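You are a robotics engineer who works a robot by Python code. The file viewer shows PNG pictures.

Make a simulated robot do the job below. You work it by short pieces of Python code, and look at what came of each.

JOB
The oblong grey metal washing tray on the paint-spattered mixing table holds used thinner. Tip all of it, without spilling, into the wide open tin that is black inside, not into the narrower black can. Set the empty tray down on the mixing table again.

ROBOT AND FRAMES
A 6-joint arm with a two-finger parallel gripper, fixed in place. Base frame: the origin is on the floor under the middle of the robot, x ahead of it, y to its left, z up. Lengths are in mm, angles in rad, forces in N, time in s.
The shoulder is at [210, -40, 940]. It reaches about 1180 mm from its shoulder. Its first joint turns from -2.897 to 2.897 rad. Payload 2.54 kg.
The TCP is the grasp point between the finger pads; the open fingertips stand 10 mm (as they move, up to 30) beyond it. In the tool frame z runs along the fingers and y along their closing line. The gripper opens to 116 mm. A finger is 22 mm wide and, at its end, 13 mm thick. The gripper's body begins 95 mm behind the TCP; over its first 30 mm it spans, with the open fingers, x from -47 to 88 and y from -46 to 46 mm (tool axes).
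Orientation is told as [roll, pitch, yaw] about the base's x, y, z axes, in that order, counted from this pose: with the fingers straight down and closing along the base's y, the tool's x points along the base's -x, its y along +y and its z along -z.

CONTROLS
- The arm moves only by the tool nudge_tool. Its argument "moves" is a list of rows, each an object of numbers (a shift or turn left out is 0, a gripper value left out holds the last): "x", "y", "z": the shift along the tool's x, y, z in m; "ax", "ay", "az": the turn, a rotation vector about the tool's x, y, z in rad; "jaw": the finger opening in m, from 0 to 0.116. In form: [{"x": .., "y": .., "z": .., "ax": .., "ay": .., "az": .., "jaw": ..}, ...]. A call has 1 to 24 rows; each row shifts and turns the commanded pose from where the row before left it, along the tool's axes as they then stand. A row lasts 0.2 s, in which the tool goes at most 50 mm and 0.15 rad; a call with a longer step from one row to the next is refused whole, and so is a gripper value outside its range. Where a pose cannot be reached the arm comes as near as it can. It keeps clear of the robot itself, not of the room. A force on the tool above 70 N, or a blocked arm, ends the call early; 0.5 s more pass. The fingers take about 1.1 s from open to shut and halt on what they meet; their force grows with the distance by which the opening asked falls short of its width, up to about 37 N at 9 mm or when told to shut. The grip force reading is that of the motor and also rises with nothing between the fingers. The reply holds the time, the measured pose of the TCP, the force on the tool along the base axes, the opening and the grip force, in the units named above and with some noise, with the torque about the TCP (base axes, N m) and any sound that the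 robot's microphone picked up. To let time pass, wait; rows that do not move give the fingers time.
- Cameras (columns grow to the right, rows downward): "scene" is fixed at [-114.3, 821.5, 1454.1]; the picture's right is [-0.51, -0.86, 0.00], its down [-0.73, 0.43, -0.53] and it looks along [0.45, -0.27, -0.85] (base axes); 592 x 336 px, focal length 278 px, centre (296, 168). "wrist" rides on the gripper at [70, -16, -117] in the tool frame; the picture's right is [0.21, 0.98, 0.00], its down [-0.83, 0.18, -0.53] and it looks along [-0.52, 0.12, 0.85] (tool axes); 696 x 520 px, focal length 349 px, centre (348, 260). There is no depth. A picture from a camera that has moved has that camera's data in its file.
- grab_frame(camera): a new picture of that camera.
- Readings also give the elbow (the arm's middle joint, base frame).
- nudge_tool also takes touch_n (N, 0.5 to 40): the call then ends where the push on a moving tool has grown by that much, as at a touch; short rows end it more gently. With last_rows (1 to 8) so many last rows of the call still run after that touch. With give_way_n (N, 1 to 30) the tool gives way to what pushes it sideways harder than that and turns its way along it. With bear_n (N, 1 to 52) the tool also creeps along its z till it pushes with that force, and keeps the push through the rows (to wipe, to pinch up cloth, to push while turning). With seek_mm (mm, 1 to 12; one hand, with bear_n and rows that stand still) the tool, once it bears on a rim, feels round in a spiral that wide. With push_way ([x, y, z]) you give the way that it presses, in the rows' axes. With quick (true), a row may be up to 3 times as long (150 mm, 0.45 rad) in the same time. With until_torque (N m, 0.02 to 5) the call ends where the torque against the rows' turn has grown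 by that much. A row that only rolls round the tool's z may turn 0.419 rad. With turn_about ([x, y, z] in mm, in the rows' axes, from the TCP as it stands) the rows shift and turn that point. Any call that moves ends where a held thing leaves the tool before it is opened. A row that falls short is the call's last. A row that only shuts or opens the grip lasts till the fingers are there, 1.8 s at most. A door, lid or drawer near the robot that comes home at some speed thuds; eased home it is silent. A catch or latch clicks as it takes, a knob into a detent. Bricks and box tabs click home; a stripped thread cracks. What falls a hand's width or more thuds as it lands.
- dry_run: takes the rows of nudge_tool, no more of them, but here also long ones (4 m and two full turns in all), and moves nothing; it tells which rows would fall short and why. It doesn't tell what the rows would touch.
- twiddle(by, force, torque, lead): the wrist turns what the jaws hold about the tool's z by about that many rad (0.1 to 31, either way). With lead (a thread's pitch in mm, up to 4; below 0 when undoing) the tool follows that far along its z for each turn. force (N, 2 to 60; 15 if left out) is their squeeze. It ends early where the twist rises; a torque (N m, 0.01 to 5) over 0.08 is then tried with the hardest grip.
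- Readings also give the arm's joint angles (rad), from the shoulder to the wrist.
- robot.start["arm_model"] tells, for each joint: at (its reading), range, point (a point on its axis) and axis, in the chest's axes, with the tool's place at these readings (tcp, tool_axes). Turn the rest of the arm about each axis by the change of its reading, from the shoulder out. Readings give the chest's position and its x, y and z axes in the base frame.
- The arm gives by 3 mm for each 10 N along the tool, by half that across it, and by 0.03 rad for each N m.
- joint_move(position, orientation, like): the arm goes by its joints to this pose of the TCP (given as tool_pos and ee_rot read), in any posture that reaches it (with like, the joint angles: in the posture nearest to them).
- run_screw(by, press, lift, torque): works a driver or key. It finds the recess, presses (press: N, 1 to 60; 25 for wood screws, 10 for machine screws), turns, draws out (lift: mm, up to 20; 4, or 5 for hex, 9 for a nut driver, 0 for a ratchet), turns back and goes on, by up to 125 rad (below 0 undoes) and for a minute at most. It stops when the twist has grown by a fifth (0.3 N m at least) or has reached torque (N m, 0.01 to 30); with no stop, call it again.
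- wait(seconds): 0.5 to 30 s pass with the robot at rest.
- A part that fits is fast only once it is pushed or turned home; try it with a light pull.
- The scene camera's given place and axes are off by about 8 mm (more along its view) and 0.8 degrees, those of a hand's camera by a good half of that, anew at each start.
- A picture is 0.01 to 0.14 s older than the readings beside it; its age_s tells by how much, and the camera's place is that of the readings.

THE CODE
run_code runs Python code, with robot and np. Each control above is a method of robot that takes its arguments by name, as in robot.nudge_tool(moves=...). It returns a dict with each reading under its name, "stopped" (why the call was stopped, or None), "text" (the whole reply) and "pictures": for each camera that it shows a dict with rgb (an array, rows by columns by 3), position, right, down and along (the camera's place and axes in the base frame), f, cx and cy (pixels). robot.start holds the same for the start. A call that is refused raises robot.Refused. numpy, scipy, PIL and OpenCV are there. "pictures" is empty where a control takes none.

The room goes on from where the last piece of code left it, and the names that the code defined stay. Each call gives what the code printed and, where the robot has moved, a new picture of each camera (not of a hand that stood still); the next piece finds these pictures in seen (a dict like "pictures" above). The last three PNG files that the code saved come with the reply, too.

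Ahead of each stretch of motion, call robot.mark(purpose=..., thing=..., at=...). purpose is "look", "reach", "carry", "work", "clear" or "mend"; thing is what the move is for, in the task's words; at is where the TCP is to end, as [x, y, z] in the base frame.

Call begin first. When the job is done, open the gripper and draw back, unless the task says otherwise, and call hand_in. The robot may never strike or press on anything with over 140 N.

Request:
begin()

```text
The code runs in /workdir/runs/start0.
clock: 0.0
tool_pos: [235.3, 331.0, 909.7]
ee_rot: [-0.001, 0.002, -0.001]
contact_force: [0.4, 0.1, -0.1]
wrist_torque: [0.01, -0.03, -0.01]
width: 115.9
finger_force: 0.1
joint angles: [-1.504, -0.119, 0.0, 2.18, 0.0, 1.569, 1.504]
elbow: [205.1, -89.6, 1382.3]
chest position: [210.3, 0.5, 938.6]
chest axes: [[1.0, -0.0002, -0.0004], [0.0002, 1.0, -0.0004], [0.0004, 0.0004, 1.0]]
at 0 s; pictures: scene, wrist
```

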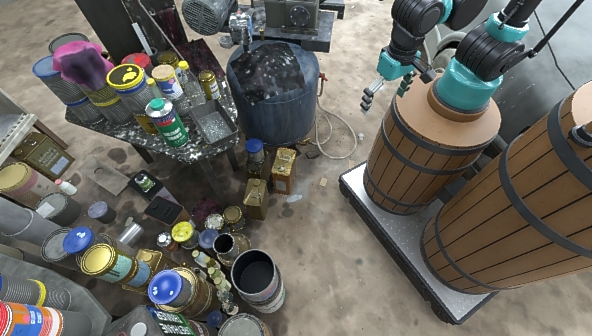

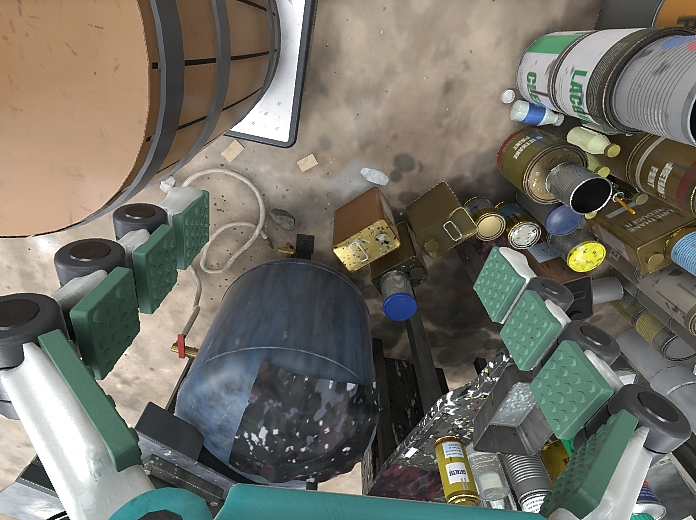

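```python
from PIL import Image
import json
S=robot.start
print(S.keys())
print(S['text'])
print(S['arm_model'])
for k,p in S['pictures'].items():
    print(k,{a:b for a,b in p.items() if a!='rgb'})
def crop(p,box,s,name):
    im=Image.fromarray(np.asarray(p['rgb']).astype(np.uint8)).crop(box)
    im=im.resize((im.width*s,im.height*s),Image.LANCZOS); im.save(name)
crop(S['pictures']['scene'],(120,40,280,190),7,'a.png')
crop(S['pictures']['scene'],(180,200,320,336),7,'b.png')
crop(S['pictures']['wrist'],(400,320,640,520),5,'c.png')
```

```text
dict_keys(['stopped', 'text', 'clock', 'tool_pos', 'ee_rot', 'contact_force', 'wrist_torque', 'width', 'finger_force', 'joint angles', 'elbow', 'chest position', 'chest axes', 'pictures', 'arm_model'])
clock: 0.0
tool_pos: [235.3, 331.0, 909.7]
ee_rot: [-0.001, 0.002, -0.001]
contact_force: [0.4, 0.1, -0.1]
wrist_torque: [0.01, -0.03, -0.01]
width: 115.9
finger_force: 0.1
joint angles: [-1.504, -0.119, 0.0, 2.18, 0.0, 1.569, 1.504]
elbow: [205.1, -89.6, 1382.3]
chest position: [210.3, 0.5, 938.6]
chest axes: [[1.0, -0.0002, -0.0004], [0.0002, 1.0, -0.0004], [0.0004, 0.0004, 1.0]]
{'at': [-1.50395, -0.11833, 0.0, 2.17922, 0.0007, 1.56992, 1.5036], 'range': [[-2.86234, 2.86234], [-0.90757, 1.46608], [0.0, 0.0], [0.48869, 2.9147], [-2.86234, 2.86234], [-2.00713, 2.00713], [-3.00197, 3.00197]], 'point': [[-0.3, -40.3, -159.2], [-0.4, -40.4, 0.8], [-1.5, -56.2, 133.4], [-4.1, -93.0, 442.8], [17.6, 230.3, 217.3], [24.3, 330.1, 217.4], [24.3, 330.2, 152.4]], 'axis': [[0.0004, 0.0004, -1.0], [0.0, 0.0, 0.0], [0.0, 0.0, 0.0], [0.0, 0.0, 0.0], [0.0668, 0.9978, 0.0004], [-0.9978, 0.0668, 0.0002], [-0.0001, 0.0013, -1.0]], 'slides': [False, False, False, False, False, False, False], 'tcp': [24.3, 330.4, -27.6], 'tool_axes': [[-1.0, -0.0003, 0.0001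], [-0.0003, 1.0, 0.0013], [-0.0001, 0.0013, -1.0]]}
scene {'position': array([-114.3,  821.5, 1454.1]), 'right': array([-0.5071, -0.8619,  0.    ]), 'down': array([-0.7323,  0.4308, -0.5274]), 'along': array([ 0.4546, -0.2675, -0.8496]), 'f': 278.5, 'cx': 296.0, 'cy': 168.0, 'age_s': 0.033}
wrist {'position': array([ 165. ,  315.7, 1027.7]), 'right': array([-0.2128,  0.9771,  0.0025]), 'down': array([0.8267, 0.1786, 0.5336]), 'along': array([ 0.5209,  0.1156, -0.8457]), 'f': 348.7, 'cx': 348.0, 'cy': 260.0, 'age_s': 0.037}
at 0 s; pictures: a.png, b.png, c.png
```

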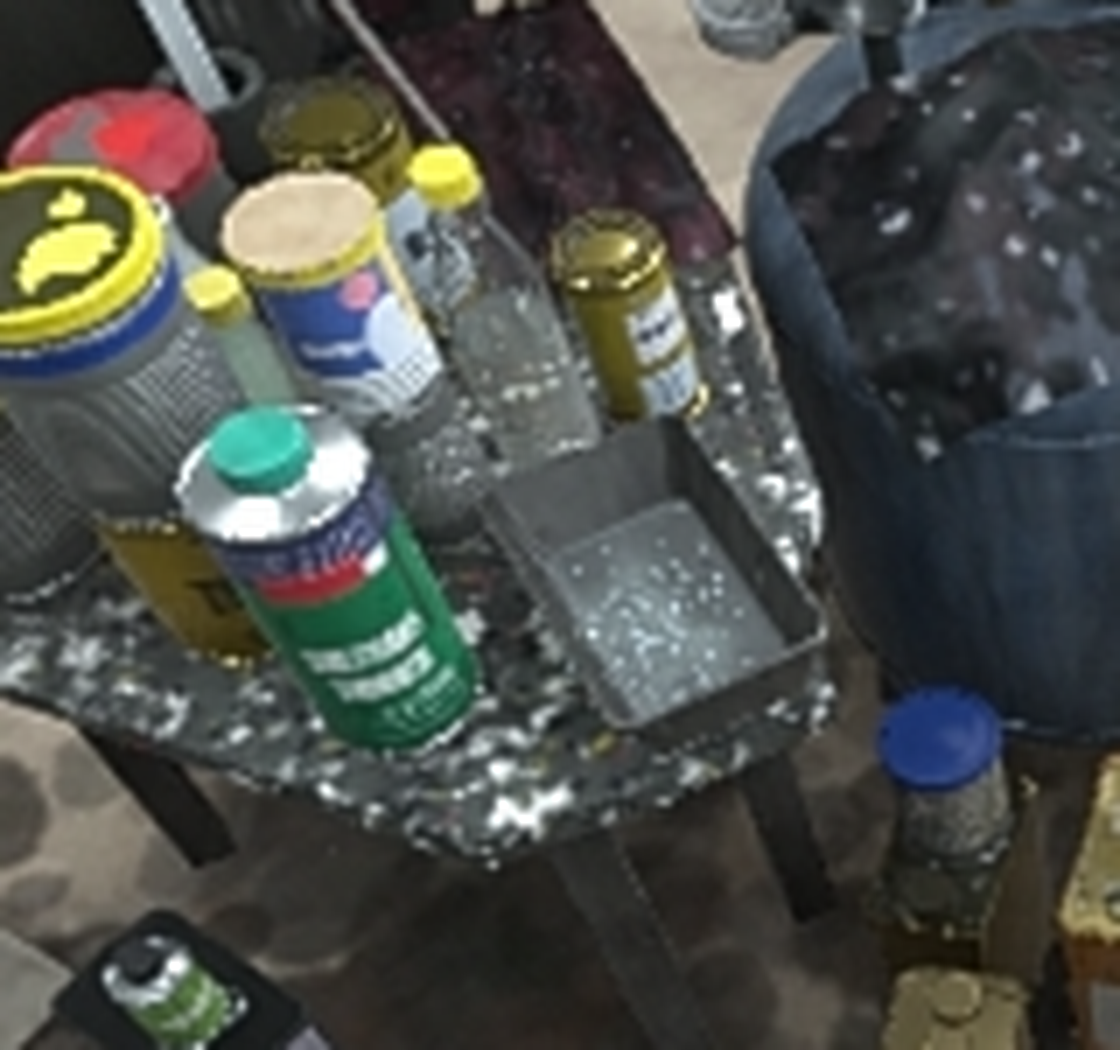

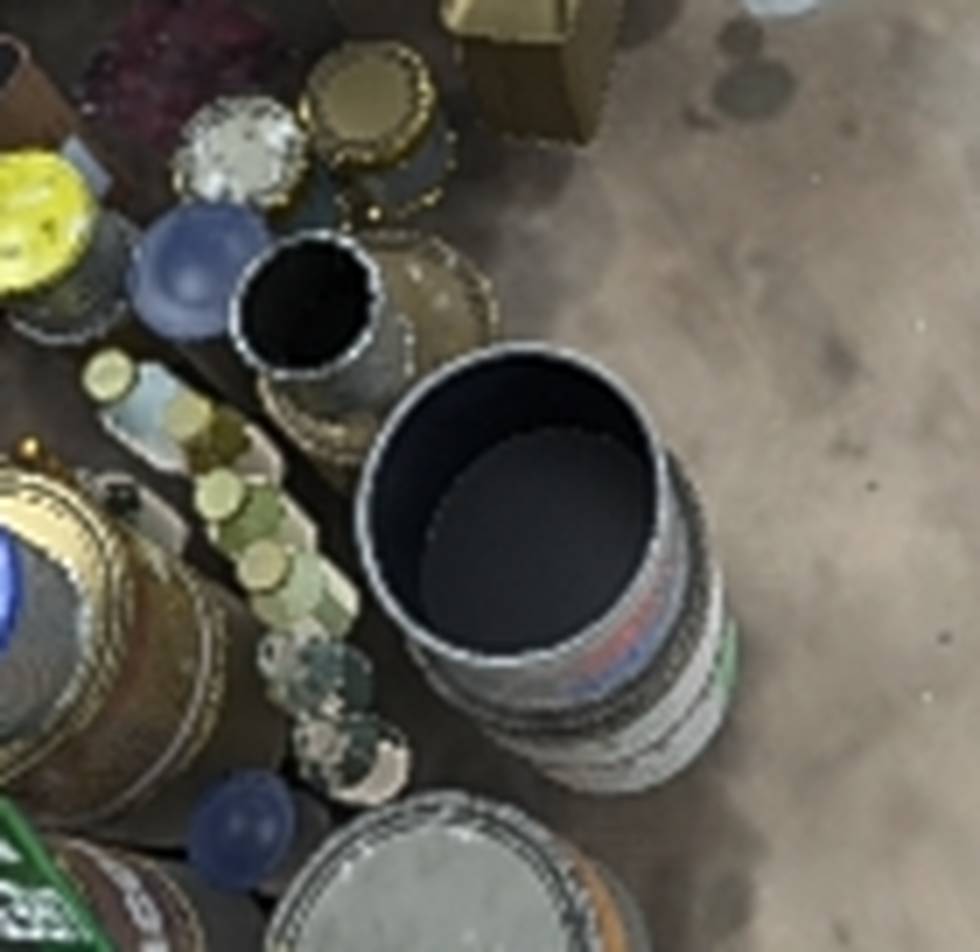

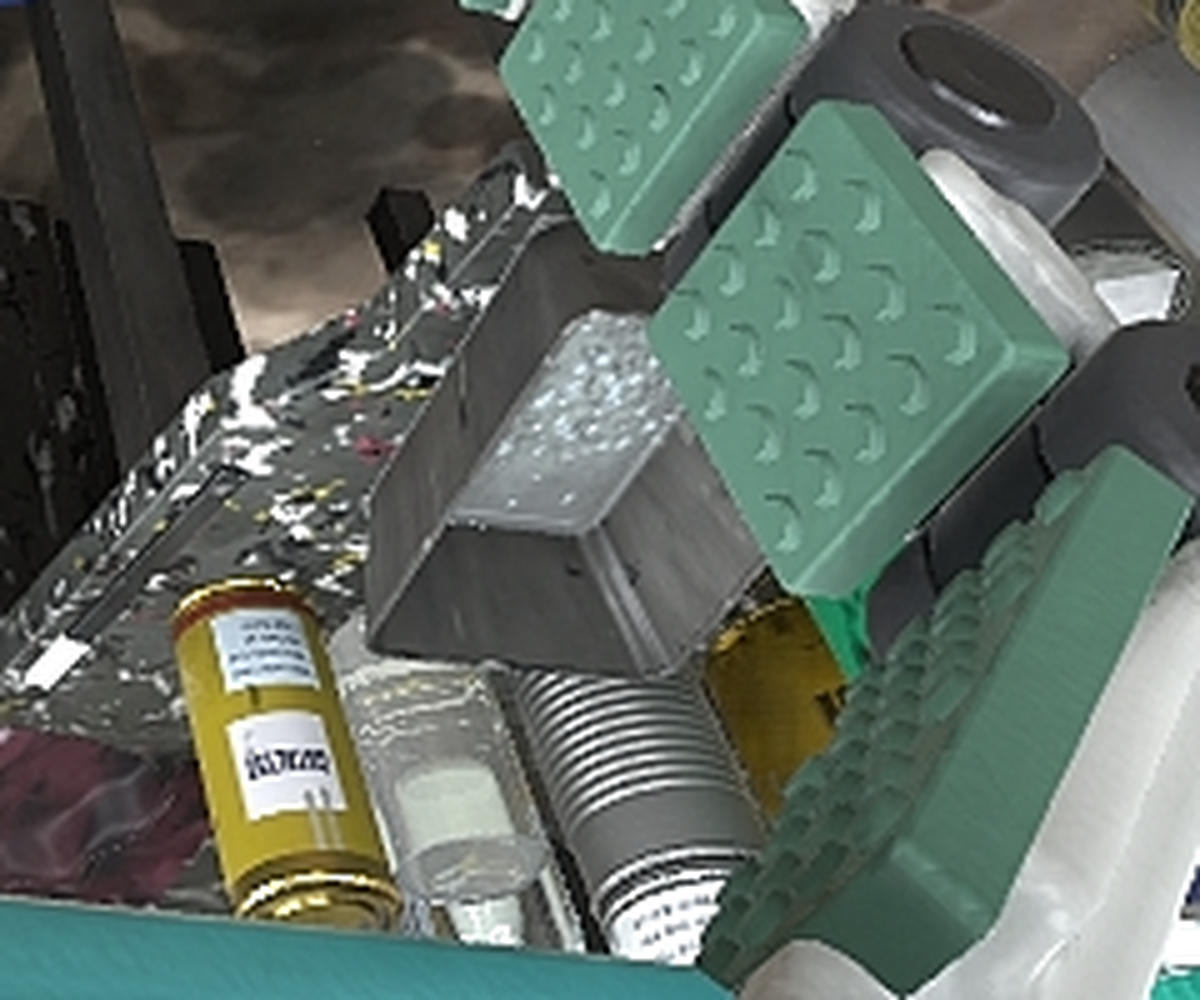

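```python
np.set_printoptions(precision=3,suppress=True)
def ray(p,u,v):
    d=np.array(p['along'])+np.array(p['right'])*(u-p['cx'])/p['f']+np.array(p['down'])*(v-p['cy'])/p['f']
    return np.array(p['position'],float),d/np.linalg.norm(d)
def tri(*obs):
    A=np.zeros((3,3));b=np.zeros(3);R=[]
    for p,u,v in obs:
        o,d=ray(p,u,v);M=np.eye(3)-np.outer(d,d);A+=M;b+=M@o;R.append((o,M))
    x=np.linalg.solve(A,b)
    return x,[round(float(np.linalg.norm(M@(x-o))),1) for o,M in R]
def atz(p,u,v,z):
    o,d=ray(p,u,v);return o+d*(z-o[2])/d[2]
def proj(p,X):
    X=np.atleast_2d(X)-p['position'];z=X@p['along']
    return np.stack([p['cx']+p['f']*(X@p['right'])/z,p['cy']+p['f']*(X@p['down'])/z],1)
s0=S['pictures']['scene'];w0=S['pictures']['wrist']
def sc(x,y):return (s0,120+x/7,40+y/7)
def wc(x,y):return (w0,400+x/5,320+y/5)
print('A',tri(sc(480,500),wc(670,678)))
print('B',tri(sc(672,418),wc(370,650)))
print('C',tri(sc(826,632),wc(540,225)))
print('ycan top',tri(sc(608,250),wc(315,915)))
print('narrow can',tri((s0,180+305/7,200+303/7),(w0,593,194)))
print('blue lid',tri(sc(940,738),(w0,400,306)))
print('yellow lid',tri((s0,182,231),(w0,587,256)))
crop(w0,(480,0,696,260),4,'a.png')
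crop(s0,(296,0,592,336),3,'b.png')
crop(s0,(0,0,296,336),3,'c.png')
```

```text
A (array([732.002, 797.129, 670.5  ]), [2.2, 2.2])
B (array([742.364, 683.053, 666.737]), [3.0, 3.0])
C (array([560.806, 670.866, 640.516]), [10.9, 10.9])
ycan top (array([818.599, 675.069, 724.35 ]), [2.2, 2.2])
narrow can (array([332.656, 905.507, 304.248]), [3.1, 3.1])
blue lid (array([715.766, 577.378, 316.46 ]), [1.4, 1.4])
yellow lid (array([ 510.529, 1051.995,  229.868]), [2.3, 2.3])
at 0 s; pictures: a.png, b.png, c.png
```

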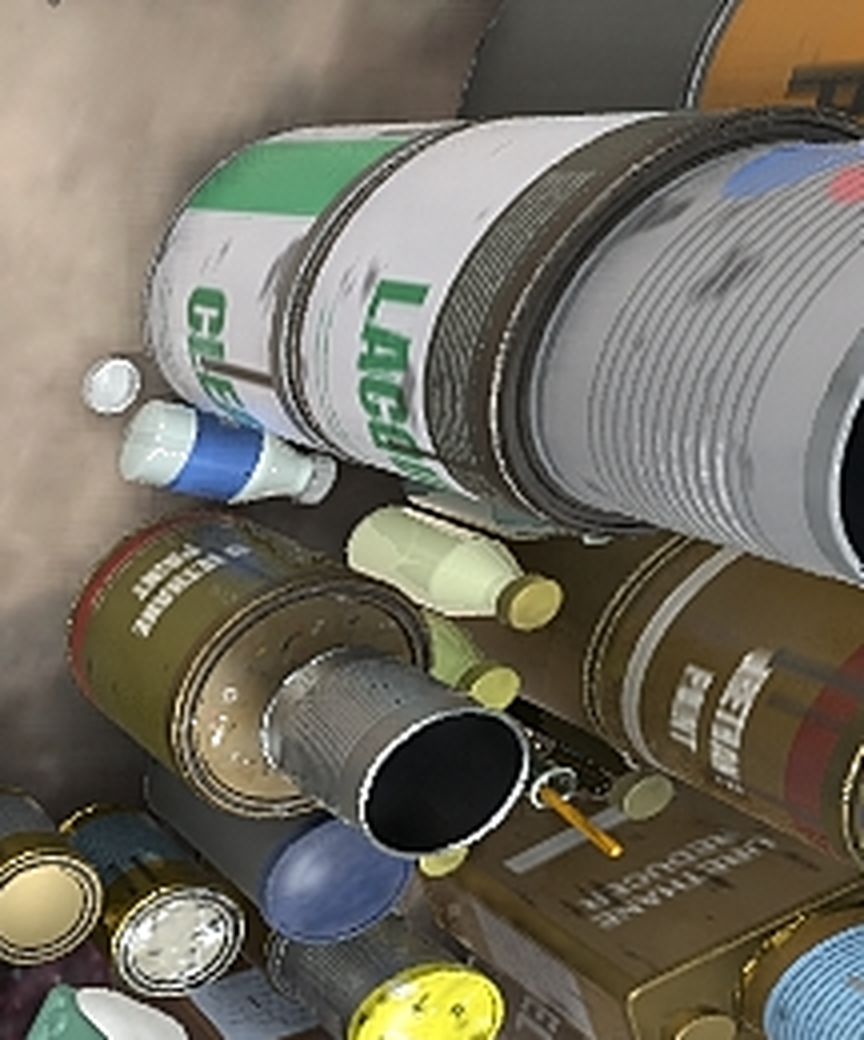

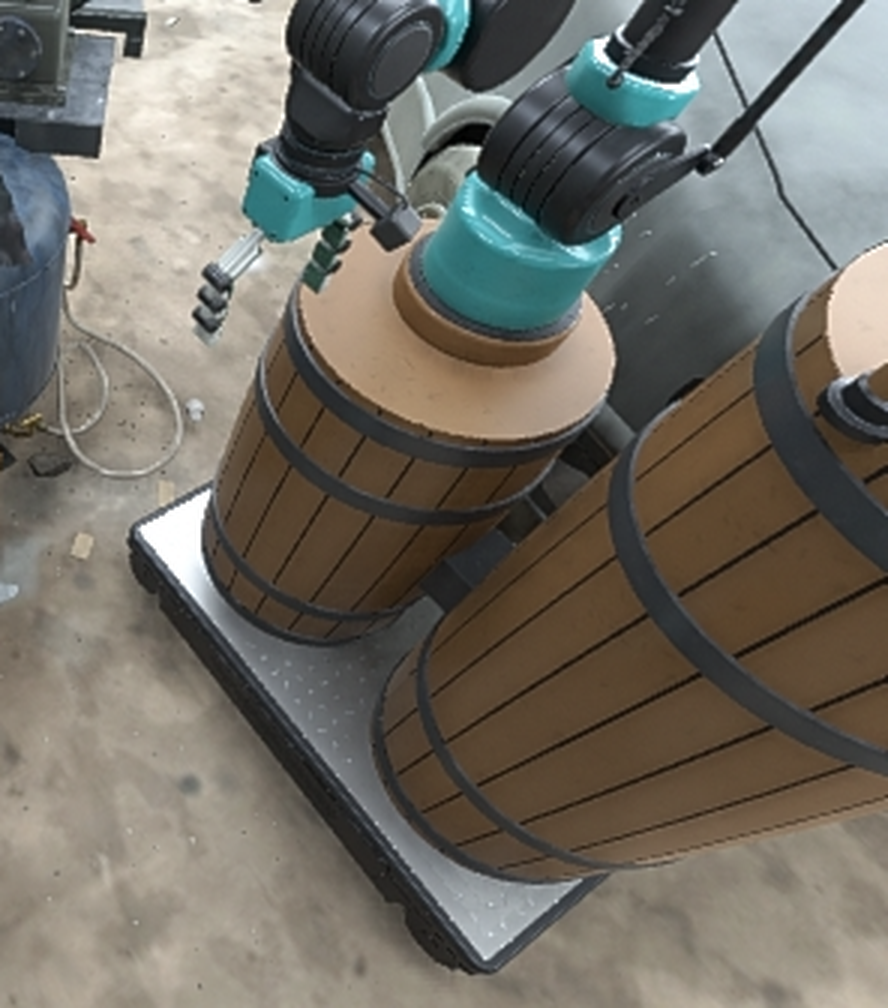

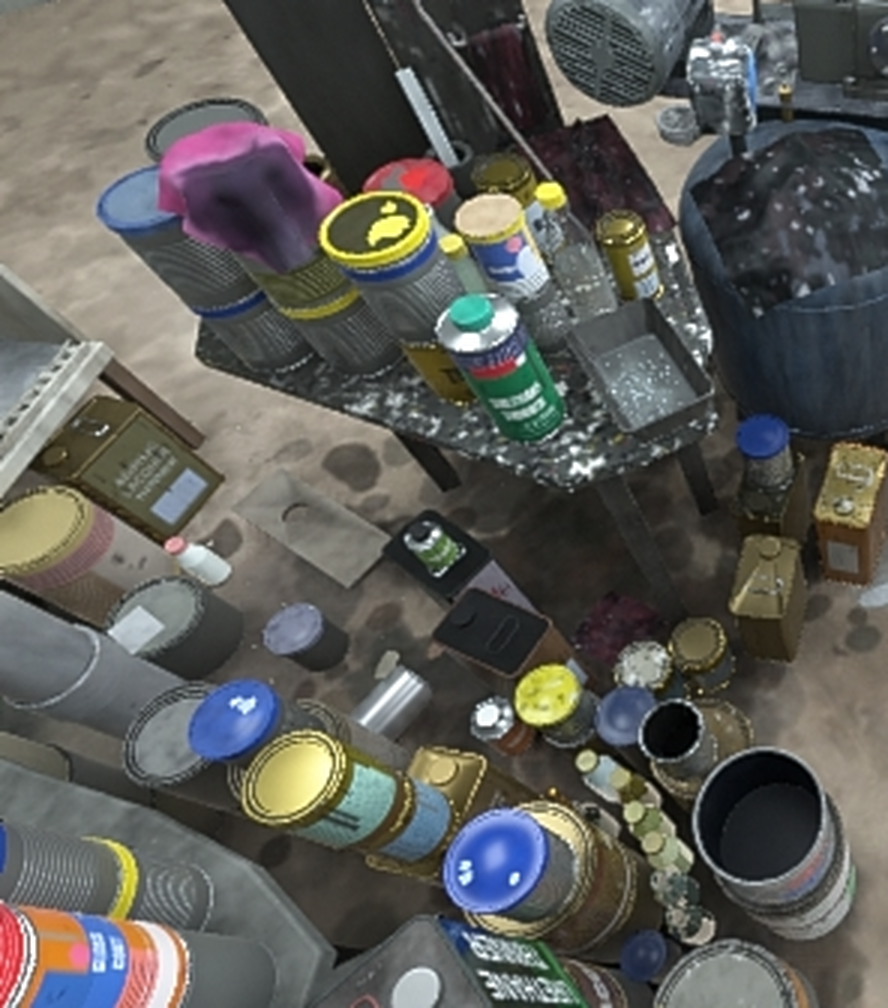

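```python
from scipy.optimize import least_squares
def sb(x,y):return (s0,180+x/7,200+y/7)
rimS=[sb(*q) for q in [(525,346),(600,372),(650,435),(666,505),(645,585),(590,640),(510,664),(430,645),(375,585),(360,515),(385,425),(450,365)]]
def fitc(P):
    P=np.array(P)[:,:2];c=P.mean(0)
    r=least_squares(lambda x:np.linalg.norm(P-x[:2],axis=1)-x[2],[*c,80]);return r.x,np.abs(r.fun).max()
for z in range(460,640,20):
    c,e=fitc([atz(*o,z) for o in rimS])
    W=[atz(w0,480+x/4,y/4,z) for x,y in [(836,470),(845,420),(860,390),(840,520),(860,560)]]
    print(z,c,round(e,1),[round(np.linalg.norm(w[:2]-c[:2])-c[2],1) for w in W])
for z in (655,668,680):
    print(z,[atz(*sc(*q),z) for q in [(480,500),(672,418),(826,632),(630,728)]])
    print('  ',[atz(*wc(*q),z) for q in [(670,678),(370,650),(600,310),(540,225)]])
g=robot.grab_frame(camera='scene')
print(g.keys())
```

```text
460 [133.246 844.974  74.366] 2.3 [np.float64(-55.4), np.float64(-69.0), np.float64(-63.9), np.float64(-35.3), np.float64(-15.0)]
480 [128.265 844.502  72.87 ] 2.2 [np.float64(-45.4), np.float64(-48.5), np.float64(-48.0), np.float64(-34.0), np.float64(-19.6)]
500 [123.285 844.03   71.374] 2.2 [np.float64(-28.0), np.float64(-28.1), np.float64(-28.3), np.float64(-24.0), np.float64(-17.0)]
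520 [118.305 843.558  69.878] 2.1 [np.float64(-8.7), np.float64(-7.6), np.float64(-8.1), np.float64(-8.7), np.float64(-7.6)]
540 [113.324 843.085  68.382] 2.1 [np.float64(11.2), np.float64(12.9), np.float64(12.2), np.float64(9.1), np.float64(6.5)]
560 [108.344 842.613  66.886] 2.0 [np.float64(31.4), np.float64(33.4), np.float64(32.6), np.float64(28.1), np.float64(23.3)]
580 [103.364 842.141  65.39 ] 2.0 [np.float64(51.7), np.float64(53.8), np.float64(53.1), np.float64(47.7), np.float64(41.7)]
600 [ 98.384 841.669  63.893] 1.9 [np.float64(72.1), np.float64(74.3), np.float64(73.5), np.float64(67.7), np.float64(61.0)]
620 [ 93.403 841.196  62.397] 1.9 [np.float64(92.6), np.float64(94.8), np.float64(94.0), np.float64(88.0), np.float64(80.9)]
655 [array([745.599, 797.242, 655.   ]), array([750.847, 682.218, 655.   ]), array([562.802, 671.225, 655.   ]), array([555.762, 783.269, 655.   ])]
   [array([760.665, 819.64 , 655.   ]), array([766.69 , 696.428, 655.   ]), array([564.555, 689.69 , 655.   ]), array([531.332, 652.346, 655.   ])]
668 [array([731.61 , 797.637, 668.   ]), array([736.773, 684.484, 668.   ]), array([551.786, 673.67 , 668.   ]), array([544.862, 783.891, 668.   ])]
   [array([739.888, 802.063, 668.   ]), array([745.702, 683.148, 668.   ]), array([550.619, 676.645, 668.   ]), array([518.554, 640.603, 668.   ])]
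680 [array([718.697, 798.001, 680.   ]), array([723.781, 686.576, 680.   ]), array([541.619, 675.927, 680.   ]), array([534.799, 784.465, 680.   ])]
   [array([720.709, 785.837, 680.   ]), array([726.329, 670.89 , 680.   ]), array([537.754, 664.603, 680.   ]), array([506.759, 629.764, 680.   ])]
dict_keys(['stopped', 'text', 'taken', 'pictures'])
at 0 s; pictures: none, as the robot has not moved
```

```python
from scipy.spatial.transform import Rotation as Ro
R0=np.diag([-1.,1,-1])
def Rof(e):return Ro.from_euler('xyz',e).as_matrix()@R0
def eof(R):return Ro.from_matrix(R@R0.T).as_euler('xyz')
cmd={'p':np.array(S['tool_pos'],float),'R':Rof([0,0,0])}
def mkrows(poses,p0=None,Rr=None):
    p=cmd['p'].copy() if p0 is None else np.array(p0,float);R=cmd['R'].copy() if Rr is None else Rr
    rows=[]
    for q in poses:
        d=R.T@(np.array(q[0])-p)/1000;rv=Ro.from_matrix(R.T@q[1]).as_rotvec()
        r=dict(zip(['x','y','z','ax','ay','az'],map(float,[*d,*rv])))
        if len(q)>2 and q[2] is not None:r['jaw']=float(q[2])/1000
        rows.append(r);p=np.array(q[0],float);R=q[1]
    return rows
def show(r):
    print({k:r.get(k) for k in ['stopped','clock','tool_pos','ee_rot','contact_force','wrist_torque','width','finger_force','joint angles']})
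def run(poses,**kw):
    r=robot.nudge_tool(moves=mkrows(poses),**kw)
    if r['stopped']:
        cmd['p']=np.array(r['tool_pos'],float);cmd['R']=Rof(r['ee_rot'])
    else:
        cmd['p']=np.array(poses[-1][0],float);cmd['R']=poses[-1][1]
    print(r['text']);return r
def ease(t):return 0.5-0.5*np.cos(np.pi*t)
def line(p1,R1=None,n=8,jaw=None):
    p0=cmd['p'];Ra=cmd['R'];R1=Ra if R1 is None else R1
    rv=Ro.from_matrix(R1@Ra.T).as_rotvec()
    return [(p0+(np.array(p1)-p0)*ease(i/n),Ro.from_rotvec(rv*ease(i/n)).as_matrix()@Ra,jaw) for i in range(1,n+1)]
print(robot.dry_run(moves=mkrows([([560,640,800],R0),([644,679,730],R0),([644,679,660],R0)]))['text'])
robot.mark(purpose='reach',thing='grey metal washing tray',at=[560,640,800])
r1=run(line([560,640,800],R0,n=16,jaw=44))
w1=robot.grab_frame(camera='wrist')['pictures']['wrist']
```

```text
every row is in reach
clock: 4.2
tool_pos: [559.5, 637.6, 804.5]
ee_rot: [0.001, -0.002, 0.002]
contact_force: [0.7, 0.1, -0.3]
wrist_torque: [0.04, -0.03, 0.0]
width: 43.5
finger_force: 0.1
joint angles: [-1.096, 0.801, 0.0, 2.1, -0.002, 1.569, 1.094]
elbow: [353.2, 243.9, 1252.8]
joints allow a turn about the tool's z of: [1.92, -4.014]
chest position: [209.9, 1.7, 939.0]
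chest axes: [[1.0, 0.0, -0.0007], [0.0, 1.0, -0.0017], [0.0007, 0.0017, 1.0]]
at 4 s; pictures: scene, wrist
```

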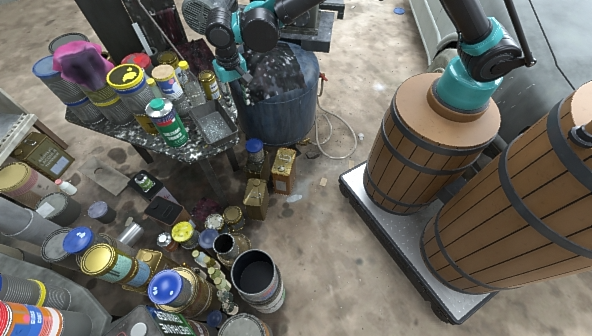

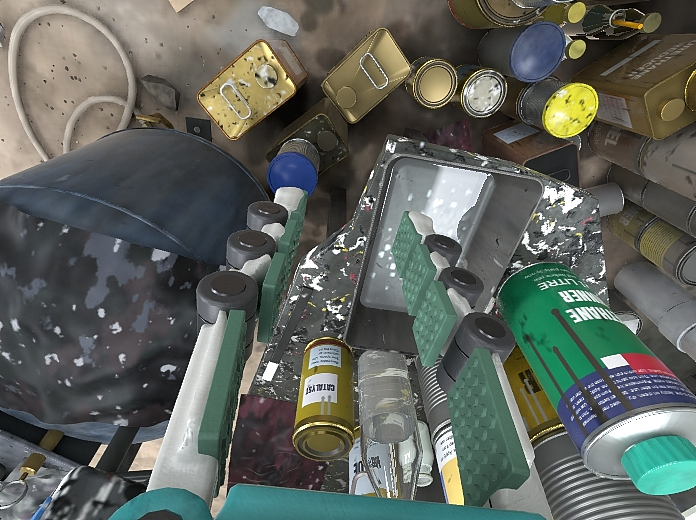

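```python
w1=seen['wrist'];s1=seen['scene']
print({a:b for a,b in w1.items() if a!='rgb'})
crop(w1,(320,120,580,380),5,'a.png')
def avg(cam,n=8):
    ps=[robot.grab_frame(camera=cam)['pictures'][cam] for i in range(n)]
    p=dict(ps[-1]);p['rgb']=np.mean([q['rgb'] for q in ps],0)
    for k in ('position','right','down','along'):p[k]=np.mean([q[k] for q in ps],0)
    return p
s1=avg('scene')
crop(s1,(170,60,270,170),11,'b.png')
```

```text
{'position': array([488.3, 622.7, 921.5]), 'right': array([-0.217,  0.976, -0.001]), 'down': array([0.826, 0.184, 0.533]), 'along': array([ 0.52 ,  0.115, -0.846]), 'f': 348.7, 'cx': 348.0, 'cy': 260.0, 'age_s': 0.031}
at 4 s; pictures: a.png, b.png
```

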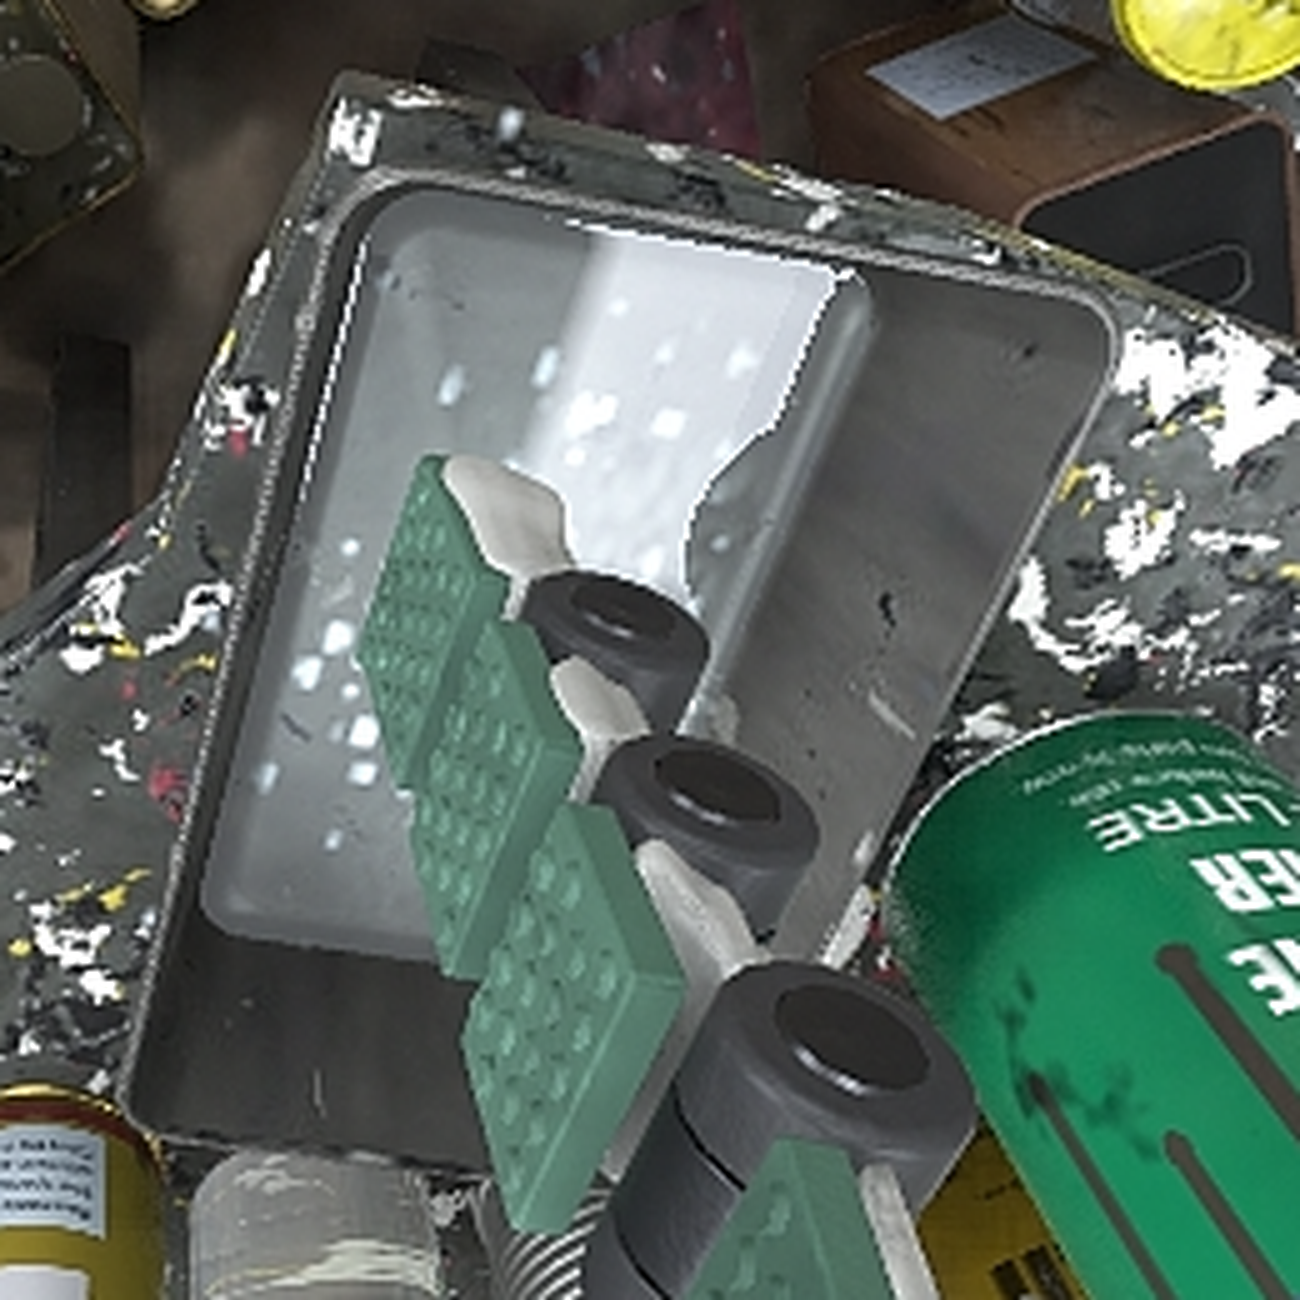

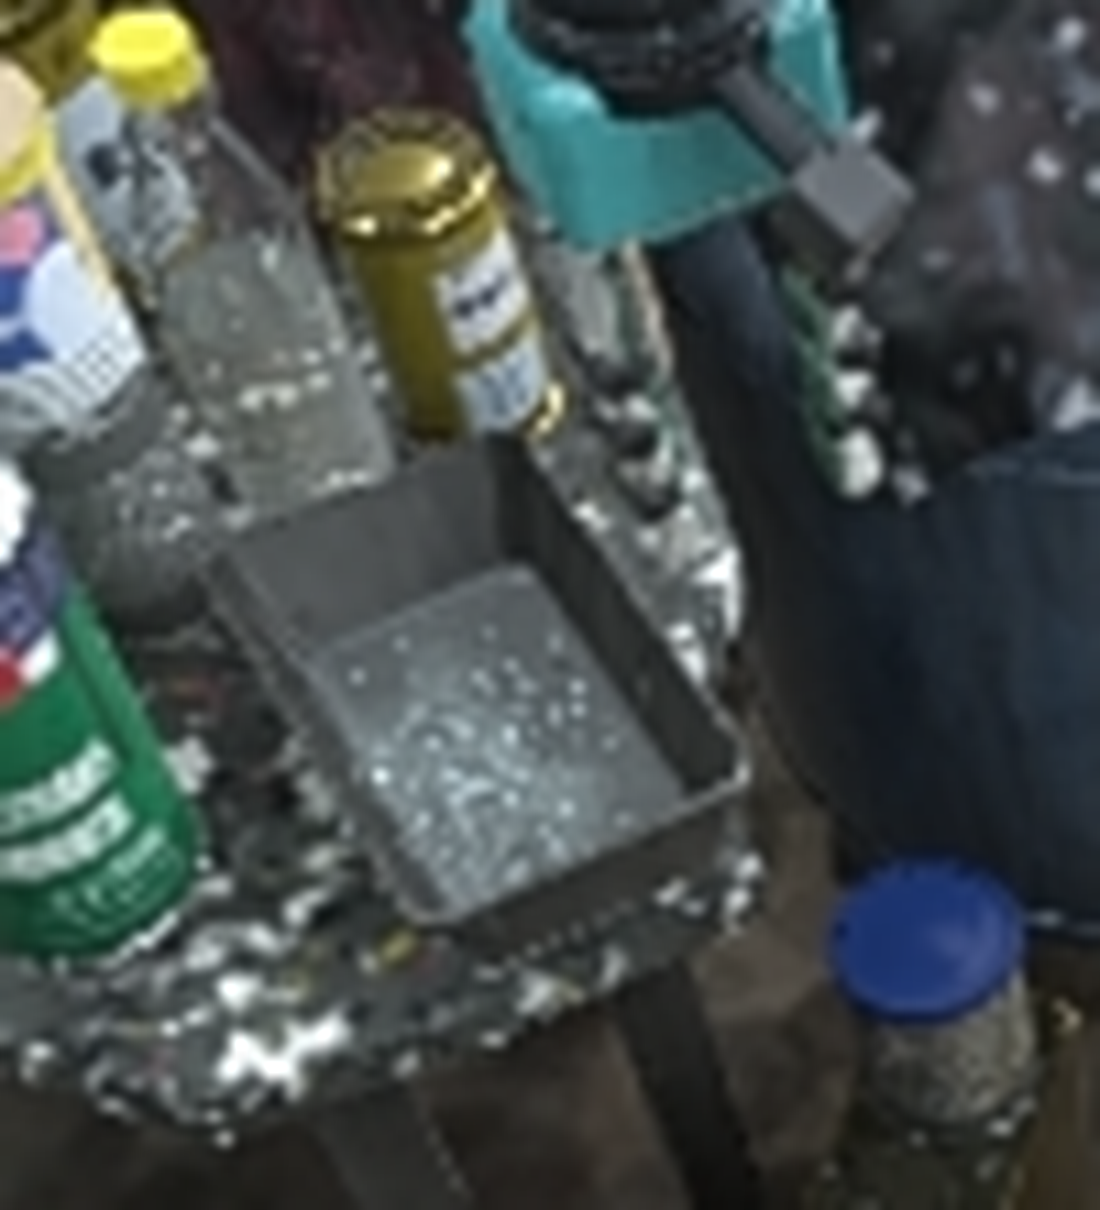

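```python
def w1c(x,y):return (w1,320+x/5,120+y/5)
def s1c(x,y):return (s1,170+x/11,60+y/11)
# edges: 0 near(-x), 1 far(+x), 2 right(-y), 3 left(+y)
E=[(0,w1c(450,180)),(0,w1c(750,228)),(0,w1c(1050,280)),(2,w1c(320,260)),(2,w1c(225,680)),(2,w1c(130,1060)),(1,w1c(180,1140)),(1,w1c(470,1172)),(3,w1c(1105,385)),(3,w1c(965,665)),(3,w1c(825,945)),
(1,wc(400,657)),(1,wc(630,675)),(2,wc(375,490)),(3,wc(720,625)),(3,wc(760,570)),
(0,s1c(480,905)),(0,s1c(700,803)),(1,s1c(260,522)),(1,s1c(470,437)),(2,s1c(560,490)),(2,s1c(720,715)),(3,s1c(225,615)),(3,s1c(385,875))]
E=[e for i,e in enumerate(E) if i!=13]+[(2,wc(385,615)),(2,wc(440,530))]
def res(x,E):
    c=x[:2];z,a,L,W=x[2:6];out=[]
    u=np.array([np.cos(a),np.sin(a)]);v=np.array([-u[1],u[0]])
    for k,o in E:
        P=atz(*o,z)[:2]-c
        d=[P@u+L/2,P@u-L/2,P@v+W/2,P@v-W/2][k]
        out.append(d*(1 if o[0] is w1 else .3))
    return out
f=least_squares(res,[642,735,668,0.06,185,112],args=(E,));print(f.x,np.round(f.fun,1))
print('liq B',tri(w1c(205,925),wc(442,525),s1c(522,562)),tri(w1c(205,925),wc(442,525)))
print('rim B',tri(w1c(128,1120),wc(370,650),s1c(508,432)),tri(w1c(128,1120),wc(370,650)))
print('rim C',tri(w1c(365,190),s1c(745,770)))
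print('rim D',tri(w1c(1110,305),s1c(418,917)))
print('white patch',tri((w1,270,371),wc(55,660),sc(727,308)),tri((w1,270,371),wc(55,660)))
print('red spot',tri(w1c(165,785),wc(372,447)))
print('table corner',tri(w1c(340,72),wc(515,145)))
print('green cap',tri((w1,662,466),sc(260,440)))
print('ycan top',tri((w1,323,441),sc(608,250),wc(315,915)))
print('blue lid',tri((w1,292,174),sc(940,738),(w0,400,306)))
print('yellow lid',tri((w1,570,110),(s0,182.7,231),(w0,587,256)))
```

```text
[642.665 731.572 670.378   0.05  196.545 122.443] [ 0.4 -0.2 -0.3 -0.2  0.1 -1.4  0.6 -0.4 -0.  -0.3 -0.7  0.3 -0.3  1.1
  0.5  0.4  0.   0.  -0.7  1.5  1.5  1.   0.8  0.8  0.9]
liq B (array([703.063, 694.276, 644.811]), [10.6, 6.4, 4.6]) (array([690.327, 685.316, 658.154]), [7.3, 7.3])
rim B (array([741.892, 680.098, 668.197]), [3.6, 2.1, 3.5]) (array([734.277, 675.245, 675.788]), [0.7, 0.7])
rim C (array([553.344, 672.14 , 666.423]), [2.0, 2.0])
rim D (array([546.502, 786.973, 668.913]), [3.6, 3.6])
white patch (array([865.713, 606.568, 615.222]), [4.2, 1.0, 3.3]) (array([855.958, 603.095, 621.973]), [0.6, 0.6])
red spot (array([689.577, 673.494, 623.774]), [1.2, 1.2])
table corner (array([548.622, 672.887, 602.029]), [0.9, 0.9])
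green cap (array([676.361, 876.93 , 799.566]), [0.8, 0.8])
ycan top (array([818.472, 673.538, 725.166]), [3.0, 3.6, 1.4])
blue lid (array([705.415, 574.227, 327.708]), [5.5, 6.4, 1.2])
yellow lid (array([ 507.02 , 1046.763,  233.47 ]), [3.2, 3.1, 0.8])
at 4 s; pictures: none, as the robot has not moved
```

```python
for z in (590,600,610,620,630,640):
    a=f.x[3];u=np.array([np.cos(a),np.sin(a)]);v=np.array([-u[1],u[0]])
    def loc(o):
        P=atz(*o,z)[:2]-f.x[:2];return np.round([P@u,P@v],1)
    print(z,'far',loc(w1c(350,955)),'right',loc(w1c(310,470)),loc(w1c(210,870)),'left',loc(w1c(830,435)),loc(w1c(740,630)),'near',loc(w1c(750,250)),loc(w1c(480,198)),'| scene far',loc(s1c(420,602)),'w0 far',loc(wc(510,530)))
crop(w1,(180,0,696,220),2,'a.png')
crop(w0,(260,130,640,330),3,'b.png')
crop(s1,(160,120,340,270),6,'c.png')
```

```text
590 far [111.2  -2.4] right [-15.2 -40.9] [ 91.  -41.6] left [-40.8  62.5] [ 6.4 60.4] near [-74.8  32.8] [-75.8 -21.4] | scene far [113.7  -5.9] w0 far [132.9  46.1]
600 far [103.   -5.4] right [-19.6 -42.7] [ 83.4 -43.4] left [-44.4  57.6] [ 1.3 55.5] near [-77.4  28.8] [-78.3 -23.8] | scene far [103.7  -4.4] w0 far [118.5  36.1]
610 far [94.8 -8.4] right [-23.9 -44.5] [ 75.8 -45.2] left [-47.9  52.7] [-3.7 50.7] near [-79.9  24.7] [-80.9 -26.2] | scene far [93.7 -2.8] w0 far [104.1  26.1]
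620 far [ 86.7 -11.3] right [-28.3 -46.3] [ 68.3 -47. ] left [-51.5  47.7] [-8.7 45.8] near [-82.5  20.7] [-83.4 -28.6] | scene far [83.7 -1.3] w0 far [89.7 16.1]
630 far [ 78.5 -14.3] right [-32.6 -48.1] [ 60.7 -48.7] left [-55.1  42.8] [-13.7  40.9] near [-85.1  16.7] [-85.9 -31. ] | scene far [73.7  0.3] w0 far [75.2  6.1]
640 far [ 70.3 -17.3] right [-37.  -49.9] [ 53.2 -50.5] left [-58.7  37.9] [-18.7  36.1] near [-87.6  12.6] [-88.4 -33.4] | scene far [63.7  1.8] w0 far [60.8 -3.9]
at 4 s; pictures: a.png, b.png, c.png
```

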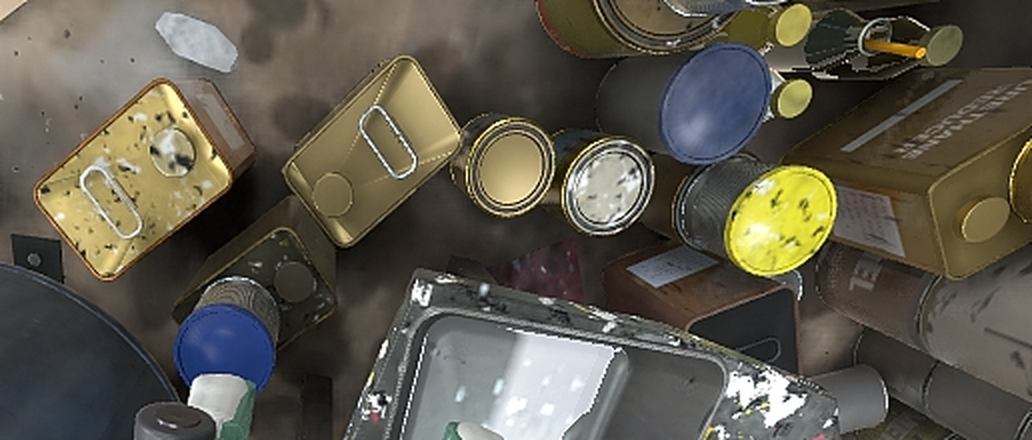

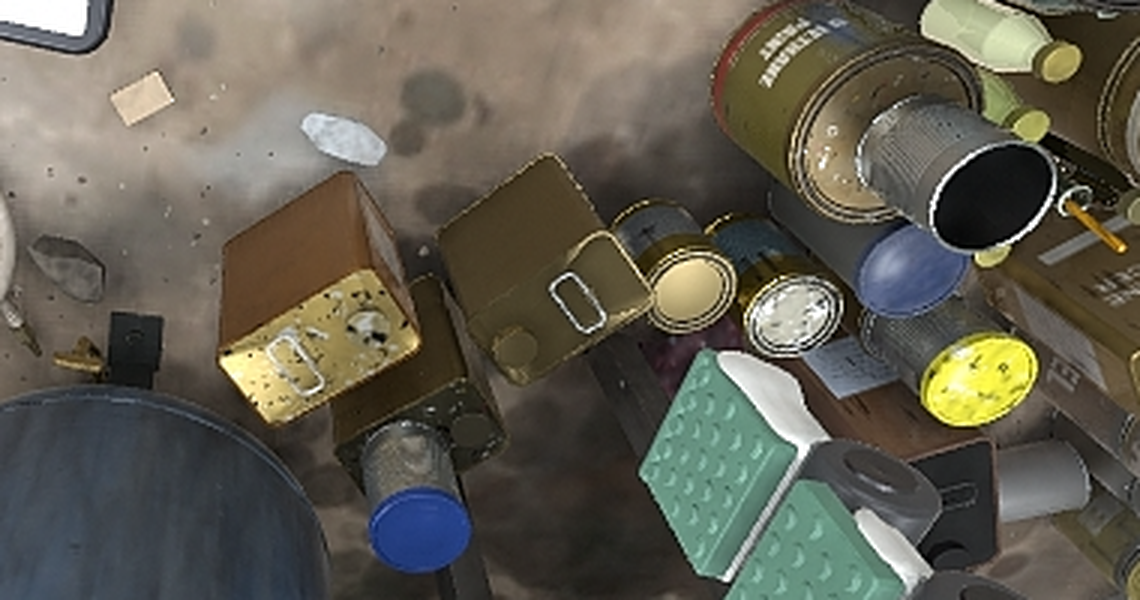

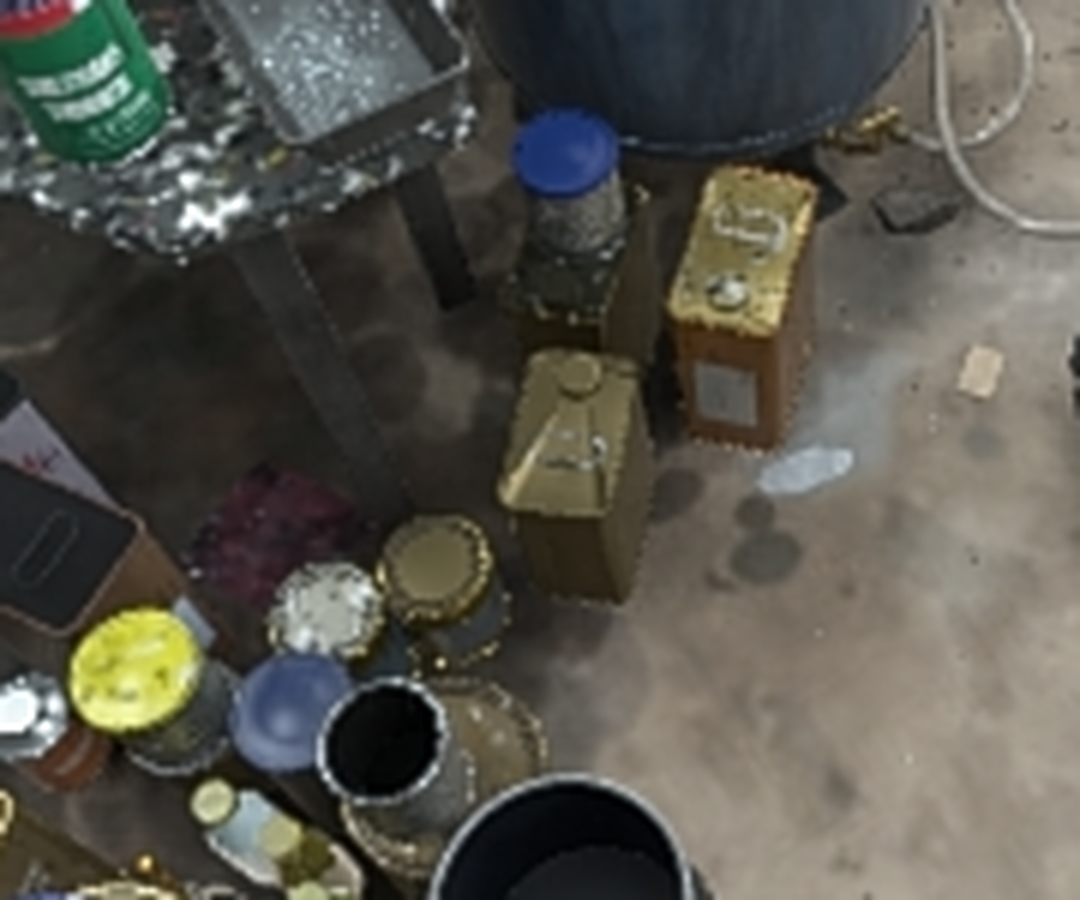

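```python
def a1(x,y):return (w1,180+x/2,y/2)
def a0(x,y):return (w0,260+x/3,130+y/3)
def as_(x,y):return (s1,160+x/6,120+y/6)
T=[[a1(226,348),a0(420,528),as_(565,150)],
[a1(780,220),a0(979,380),as_(135,668)],
[a1(716,103),a0(914,268),as_(292,712)],
[a1(608,188),a0(793,315),as_(326,610)],
[a1(509,167),a0(691,290),as_(434,564)],
[a1(333,194),a0(514,348),as_(581,374)],
[a1(173,151),a0(368,328),as_(728,290)],
[a1(196,41),a0(343,139),as_(806,470)],
[a0(142,98),as_(981,371)],
[a0(992,196),as_(383,740)],
[a1(794,98),as_(213,802)],
[a1(793,23),a0(1030,124),as_(281,834)],
[(w1,270,371),wc(55,660),sc(727,308)],
[(w1,323,441),sc(608,246),wc(315,915)],
[(w1,662,466),sc(260,440)],
[w1c(165,785),wc(372,447)],
[w1c(128,1120),wc(370,650),s1c(508,432)],
[w1c(365,190),s1c(745,770)],[w1c(1110,305),s1c(418,917)]]
def adj(p,x):
    k=0 if p['f']<300 else 6
    B=np.stack([p['right'],p['down'],p['along']],1)
    Bn=B@Ro.from_rotvec(x[k+3:k+6]).as_matrix()
    q=dict(p);q['position']=p['position']+B@x[k:k+3];q['right'],q['down'],q['along']=Bn.T
    return q
sig=np.array([6,6,10,.01,.01,.01,3,3,5,.006,.006,.006])
def bundle(T,floor=(7,8)):
    X0=np.array([tri(*t)[0] for t in T])
    def rs(x):
        X=x[12:].reshape(-1,3);o=list(x[:12]/sig)
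        for t,P in zip(T,X):
            for p,u,v in t:o+=list((proj(adj(p,x),P)[0]-[u,v])/(.5 if p['f']<300 else .8))
        for i in floor:o.append((X[i,2]-2)/3)
        return o
    b=least_squares(rs,np.r_[np.zeros(12),X0.ravel()],loss='soft_l1',x_scale=np.r_[sig,np.ones(X0.size)*5])
    return b
b=bundle(T);cal=b.x[:12];print(cal,np.std(b.fun));print(b.x[12:].reshape(-1,3).round(0))
def A(o):return (adj(o[0],cal),o[1],o[2])
w1a=adj(w1,cal)
E2=[(k,((w1a,o[1],o[2]) if o[0] is w1 else A(o))) for k,o in E]
def res2(x):
    c=x[:2];z,a,L,W=x[2:6];out=[]
    u=np.array([np.cos(a),np.sin(a)]);v=np.array([-u[1],u[0]])
    for k,o in E2:
        P=atz(*o,z)[:2]-c
        out.append([P@u+L/2,P@u-L/2,P@v+W/2,P@v-W/2][k]*(1 if o[0] is w1a else .3))
    return out
f2=least_squares(res2,f.x);print(f2.x,np.round(f2.fun,1))
for z in (600,610,620,630):
    a=f2.x[3];u=np.array([np.cos(a),np.sin(a)]);v=np.array([-u[1],u[0]])
    def loc(o):
        P=atz(*A(o),z)[:2]-f2.x[:2];return np.round([P@u,P@v],1)
    print(z,'far',loc(w1c(350,955)),'right',loc(w1c(310,470)),loc(w1c(210,870)),'left',loc(w1c(830,435)),loc(w1c(740,630)),'near',loc(w1c(750,250)),loc(w1c(480,198)),'| scene far',loc(s1c(420,602)),'w0 far',loc(wc(510,530)),'foot',loc(s1c(600,925)))
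for z in range(500,560,10):
    c,e=fitc([atz(*A(o),z) for o in rimS])
    W=[atz(*A((w0,480+x/4,y/4)),z) for x,y in [(836,470),(845,420),(860,390),(840,520),(860,560)]]
    print(z,c,round(e,1),np.array([np.linalg.norm(w[:2]-c[:2])-c[2] for w in W]).round(1))
```

```text
[-1.183  2.099 -0.274  0.001  0.007  0.005 -0.518 -0.426  3.002  0.001
 -0.001  0.003] 2.929592979435854
[[ 701.  571.  331.]
 [ 508. 1042.  235.]
 [ 433.  958.  195.]
 [ 519.  909.  148.]
 [ 524.  814.  123.]
 [ 577.  638.  208.]
 [ 569.  496.  238.]
 [ 486.  468.    3.]
 [ 489.  266.    2.]
 [ 335.  900.  302.]
 [ 411. 1040.  165.]
 [ 360. 1005.  168.]
 [ 859.  602.  617.]
 [ 814.  669.  726.]
 [ 674.  871.  799.]
 [ 692.  673.  620.]
 [ 737.  675.  671.]
 [ 552.  669.  667.]
 [ 545.  782.  670.]]
[642.503 729.77  669.625   0.044 194.765 121.498] [ 0.7 -0.  -0.2  0.1  0.5 -0.7  0.8 -0.2  0.2  0.  -0.2  0.1 -0.6  0.5
 -0.1 -0.5 -0.8 -0.3 -1.  -0.1 -0.1 -0.3 -0.4  0.2  0.2]
600 far [102.   -4.6] right [-19.2 -41.9] [ 82.7 -42.3] left [-44.1  57.5] [ 1.2 55.5] near [-76.7  28.8] [-77.5 -23.3] | scene far [100.9  -9.4] w0 far [116.1  33.7] foot [-71.8   0.2]
610 far [93.9 -7.6] right [-23.6 -43.7] [ 75.2 -44.1] left [-47.6  52.5] [-3.7 50.6] near [-79.2  24.7] [-80.  -25.7] | scene far [90.9 -7.8] w0 far [101.8  23.7] foot [-79.7   1.7]
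620 far [ 85.7 -10.6] right [-27.9 -45.6] [ 67.6 -46. ] left [-51.2  47.6] [-8.7 45.7] near [-81.8  20.7] [-82.5 -28.1] | scene far [80.9 -6.2] w0 far [87.4 13.6] foot [-87.7   3.2]
630 far [ 77.6 -13.7] right [-32.2 -47.4] [ 60.1 -47.8] left [-54.7  42.6] [-13.7  40.8] near [-84.3  16.6] [-85.  -30.6] | scene far [70.9 -4.6] w0 far [73.1  3.6] foot [-95.7   4.7]
500 [121.961 841.049  71.296] 2.1 [-26.3 -27.9 -29.  -21.  -13.4]
510 [119.472 840.865  70.548] 2.1 [-17.  -17.6 -18.8 -14.2  -9.7]
520 [116.982 840.68   69.8  ] 2.1 [-7.4 -7.4 -8.5 -6.4 -4.5]
530 [114.492 840.496  69.052] 2.1 [2.4 2.9 1.8 2.1 1.9]
540 [112.003 840.312  68.304] 2.0 [12.3 13.2 12.1 11.   9.1]
550 [109.513 840.128  67.556] 2.0 [22.3 23.5 22.4 20.2 17.1]
at 4 s; pictures: none, as the robot has not moved
```

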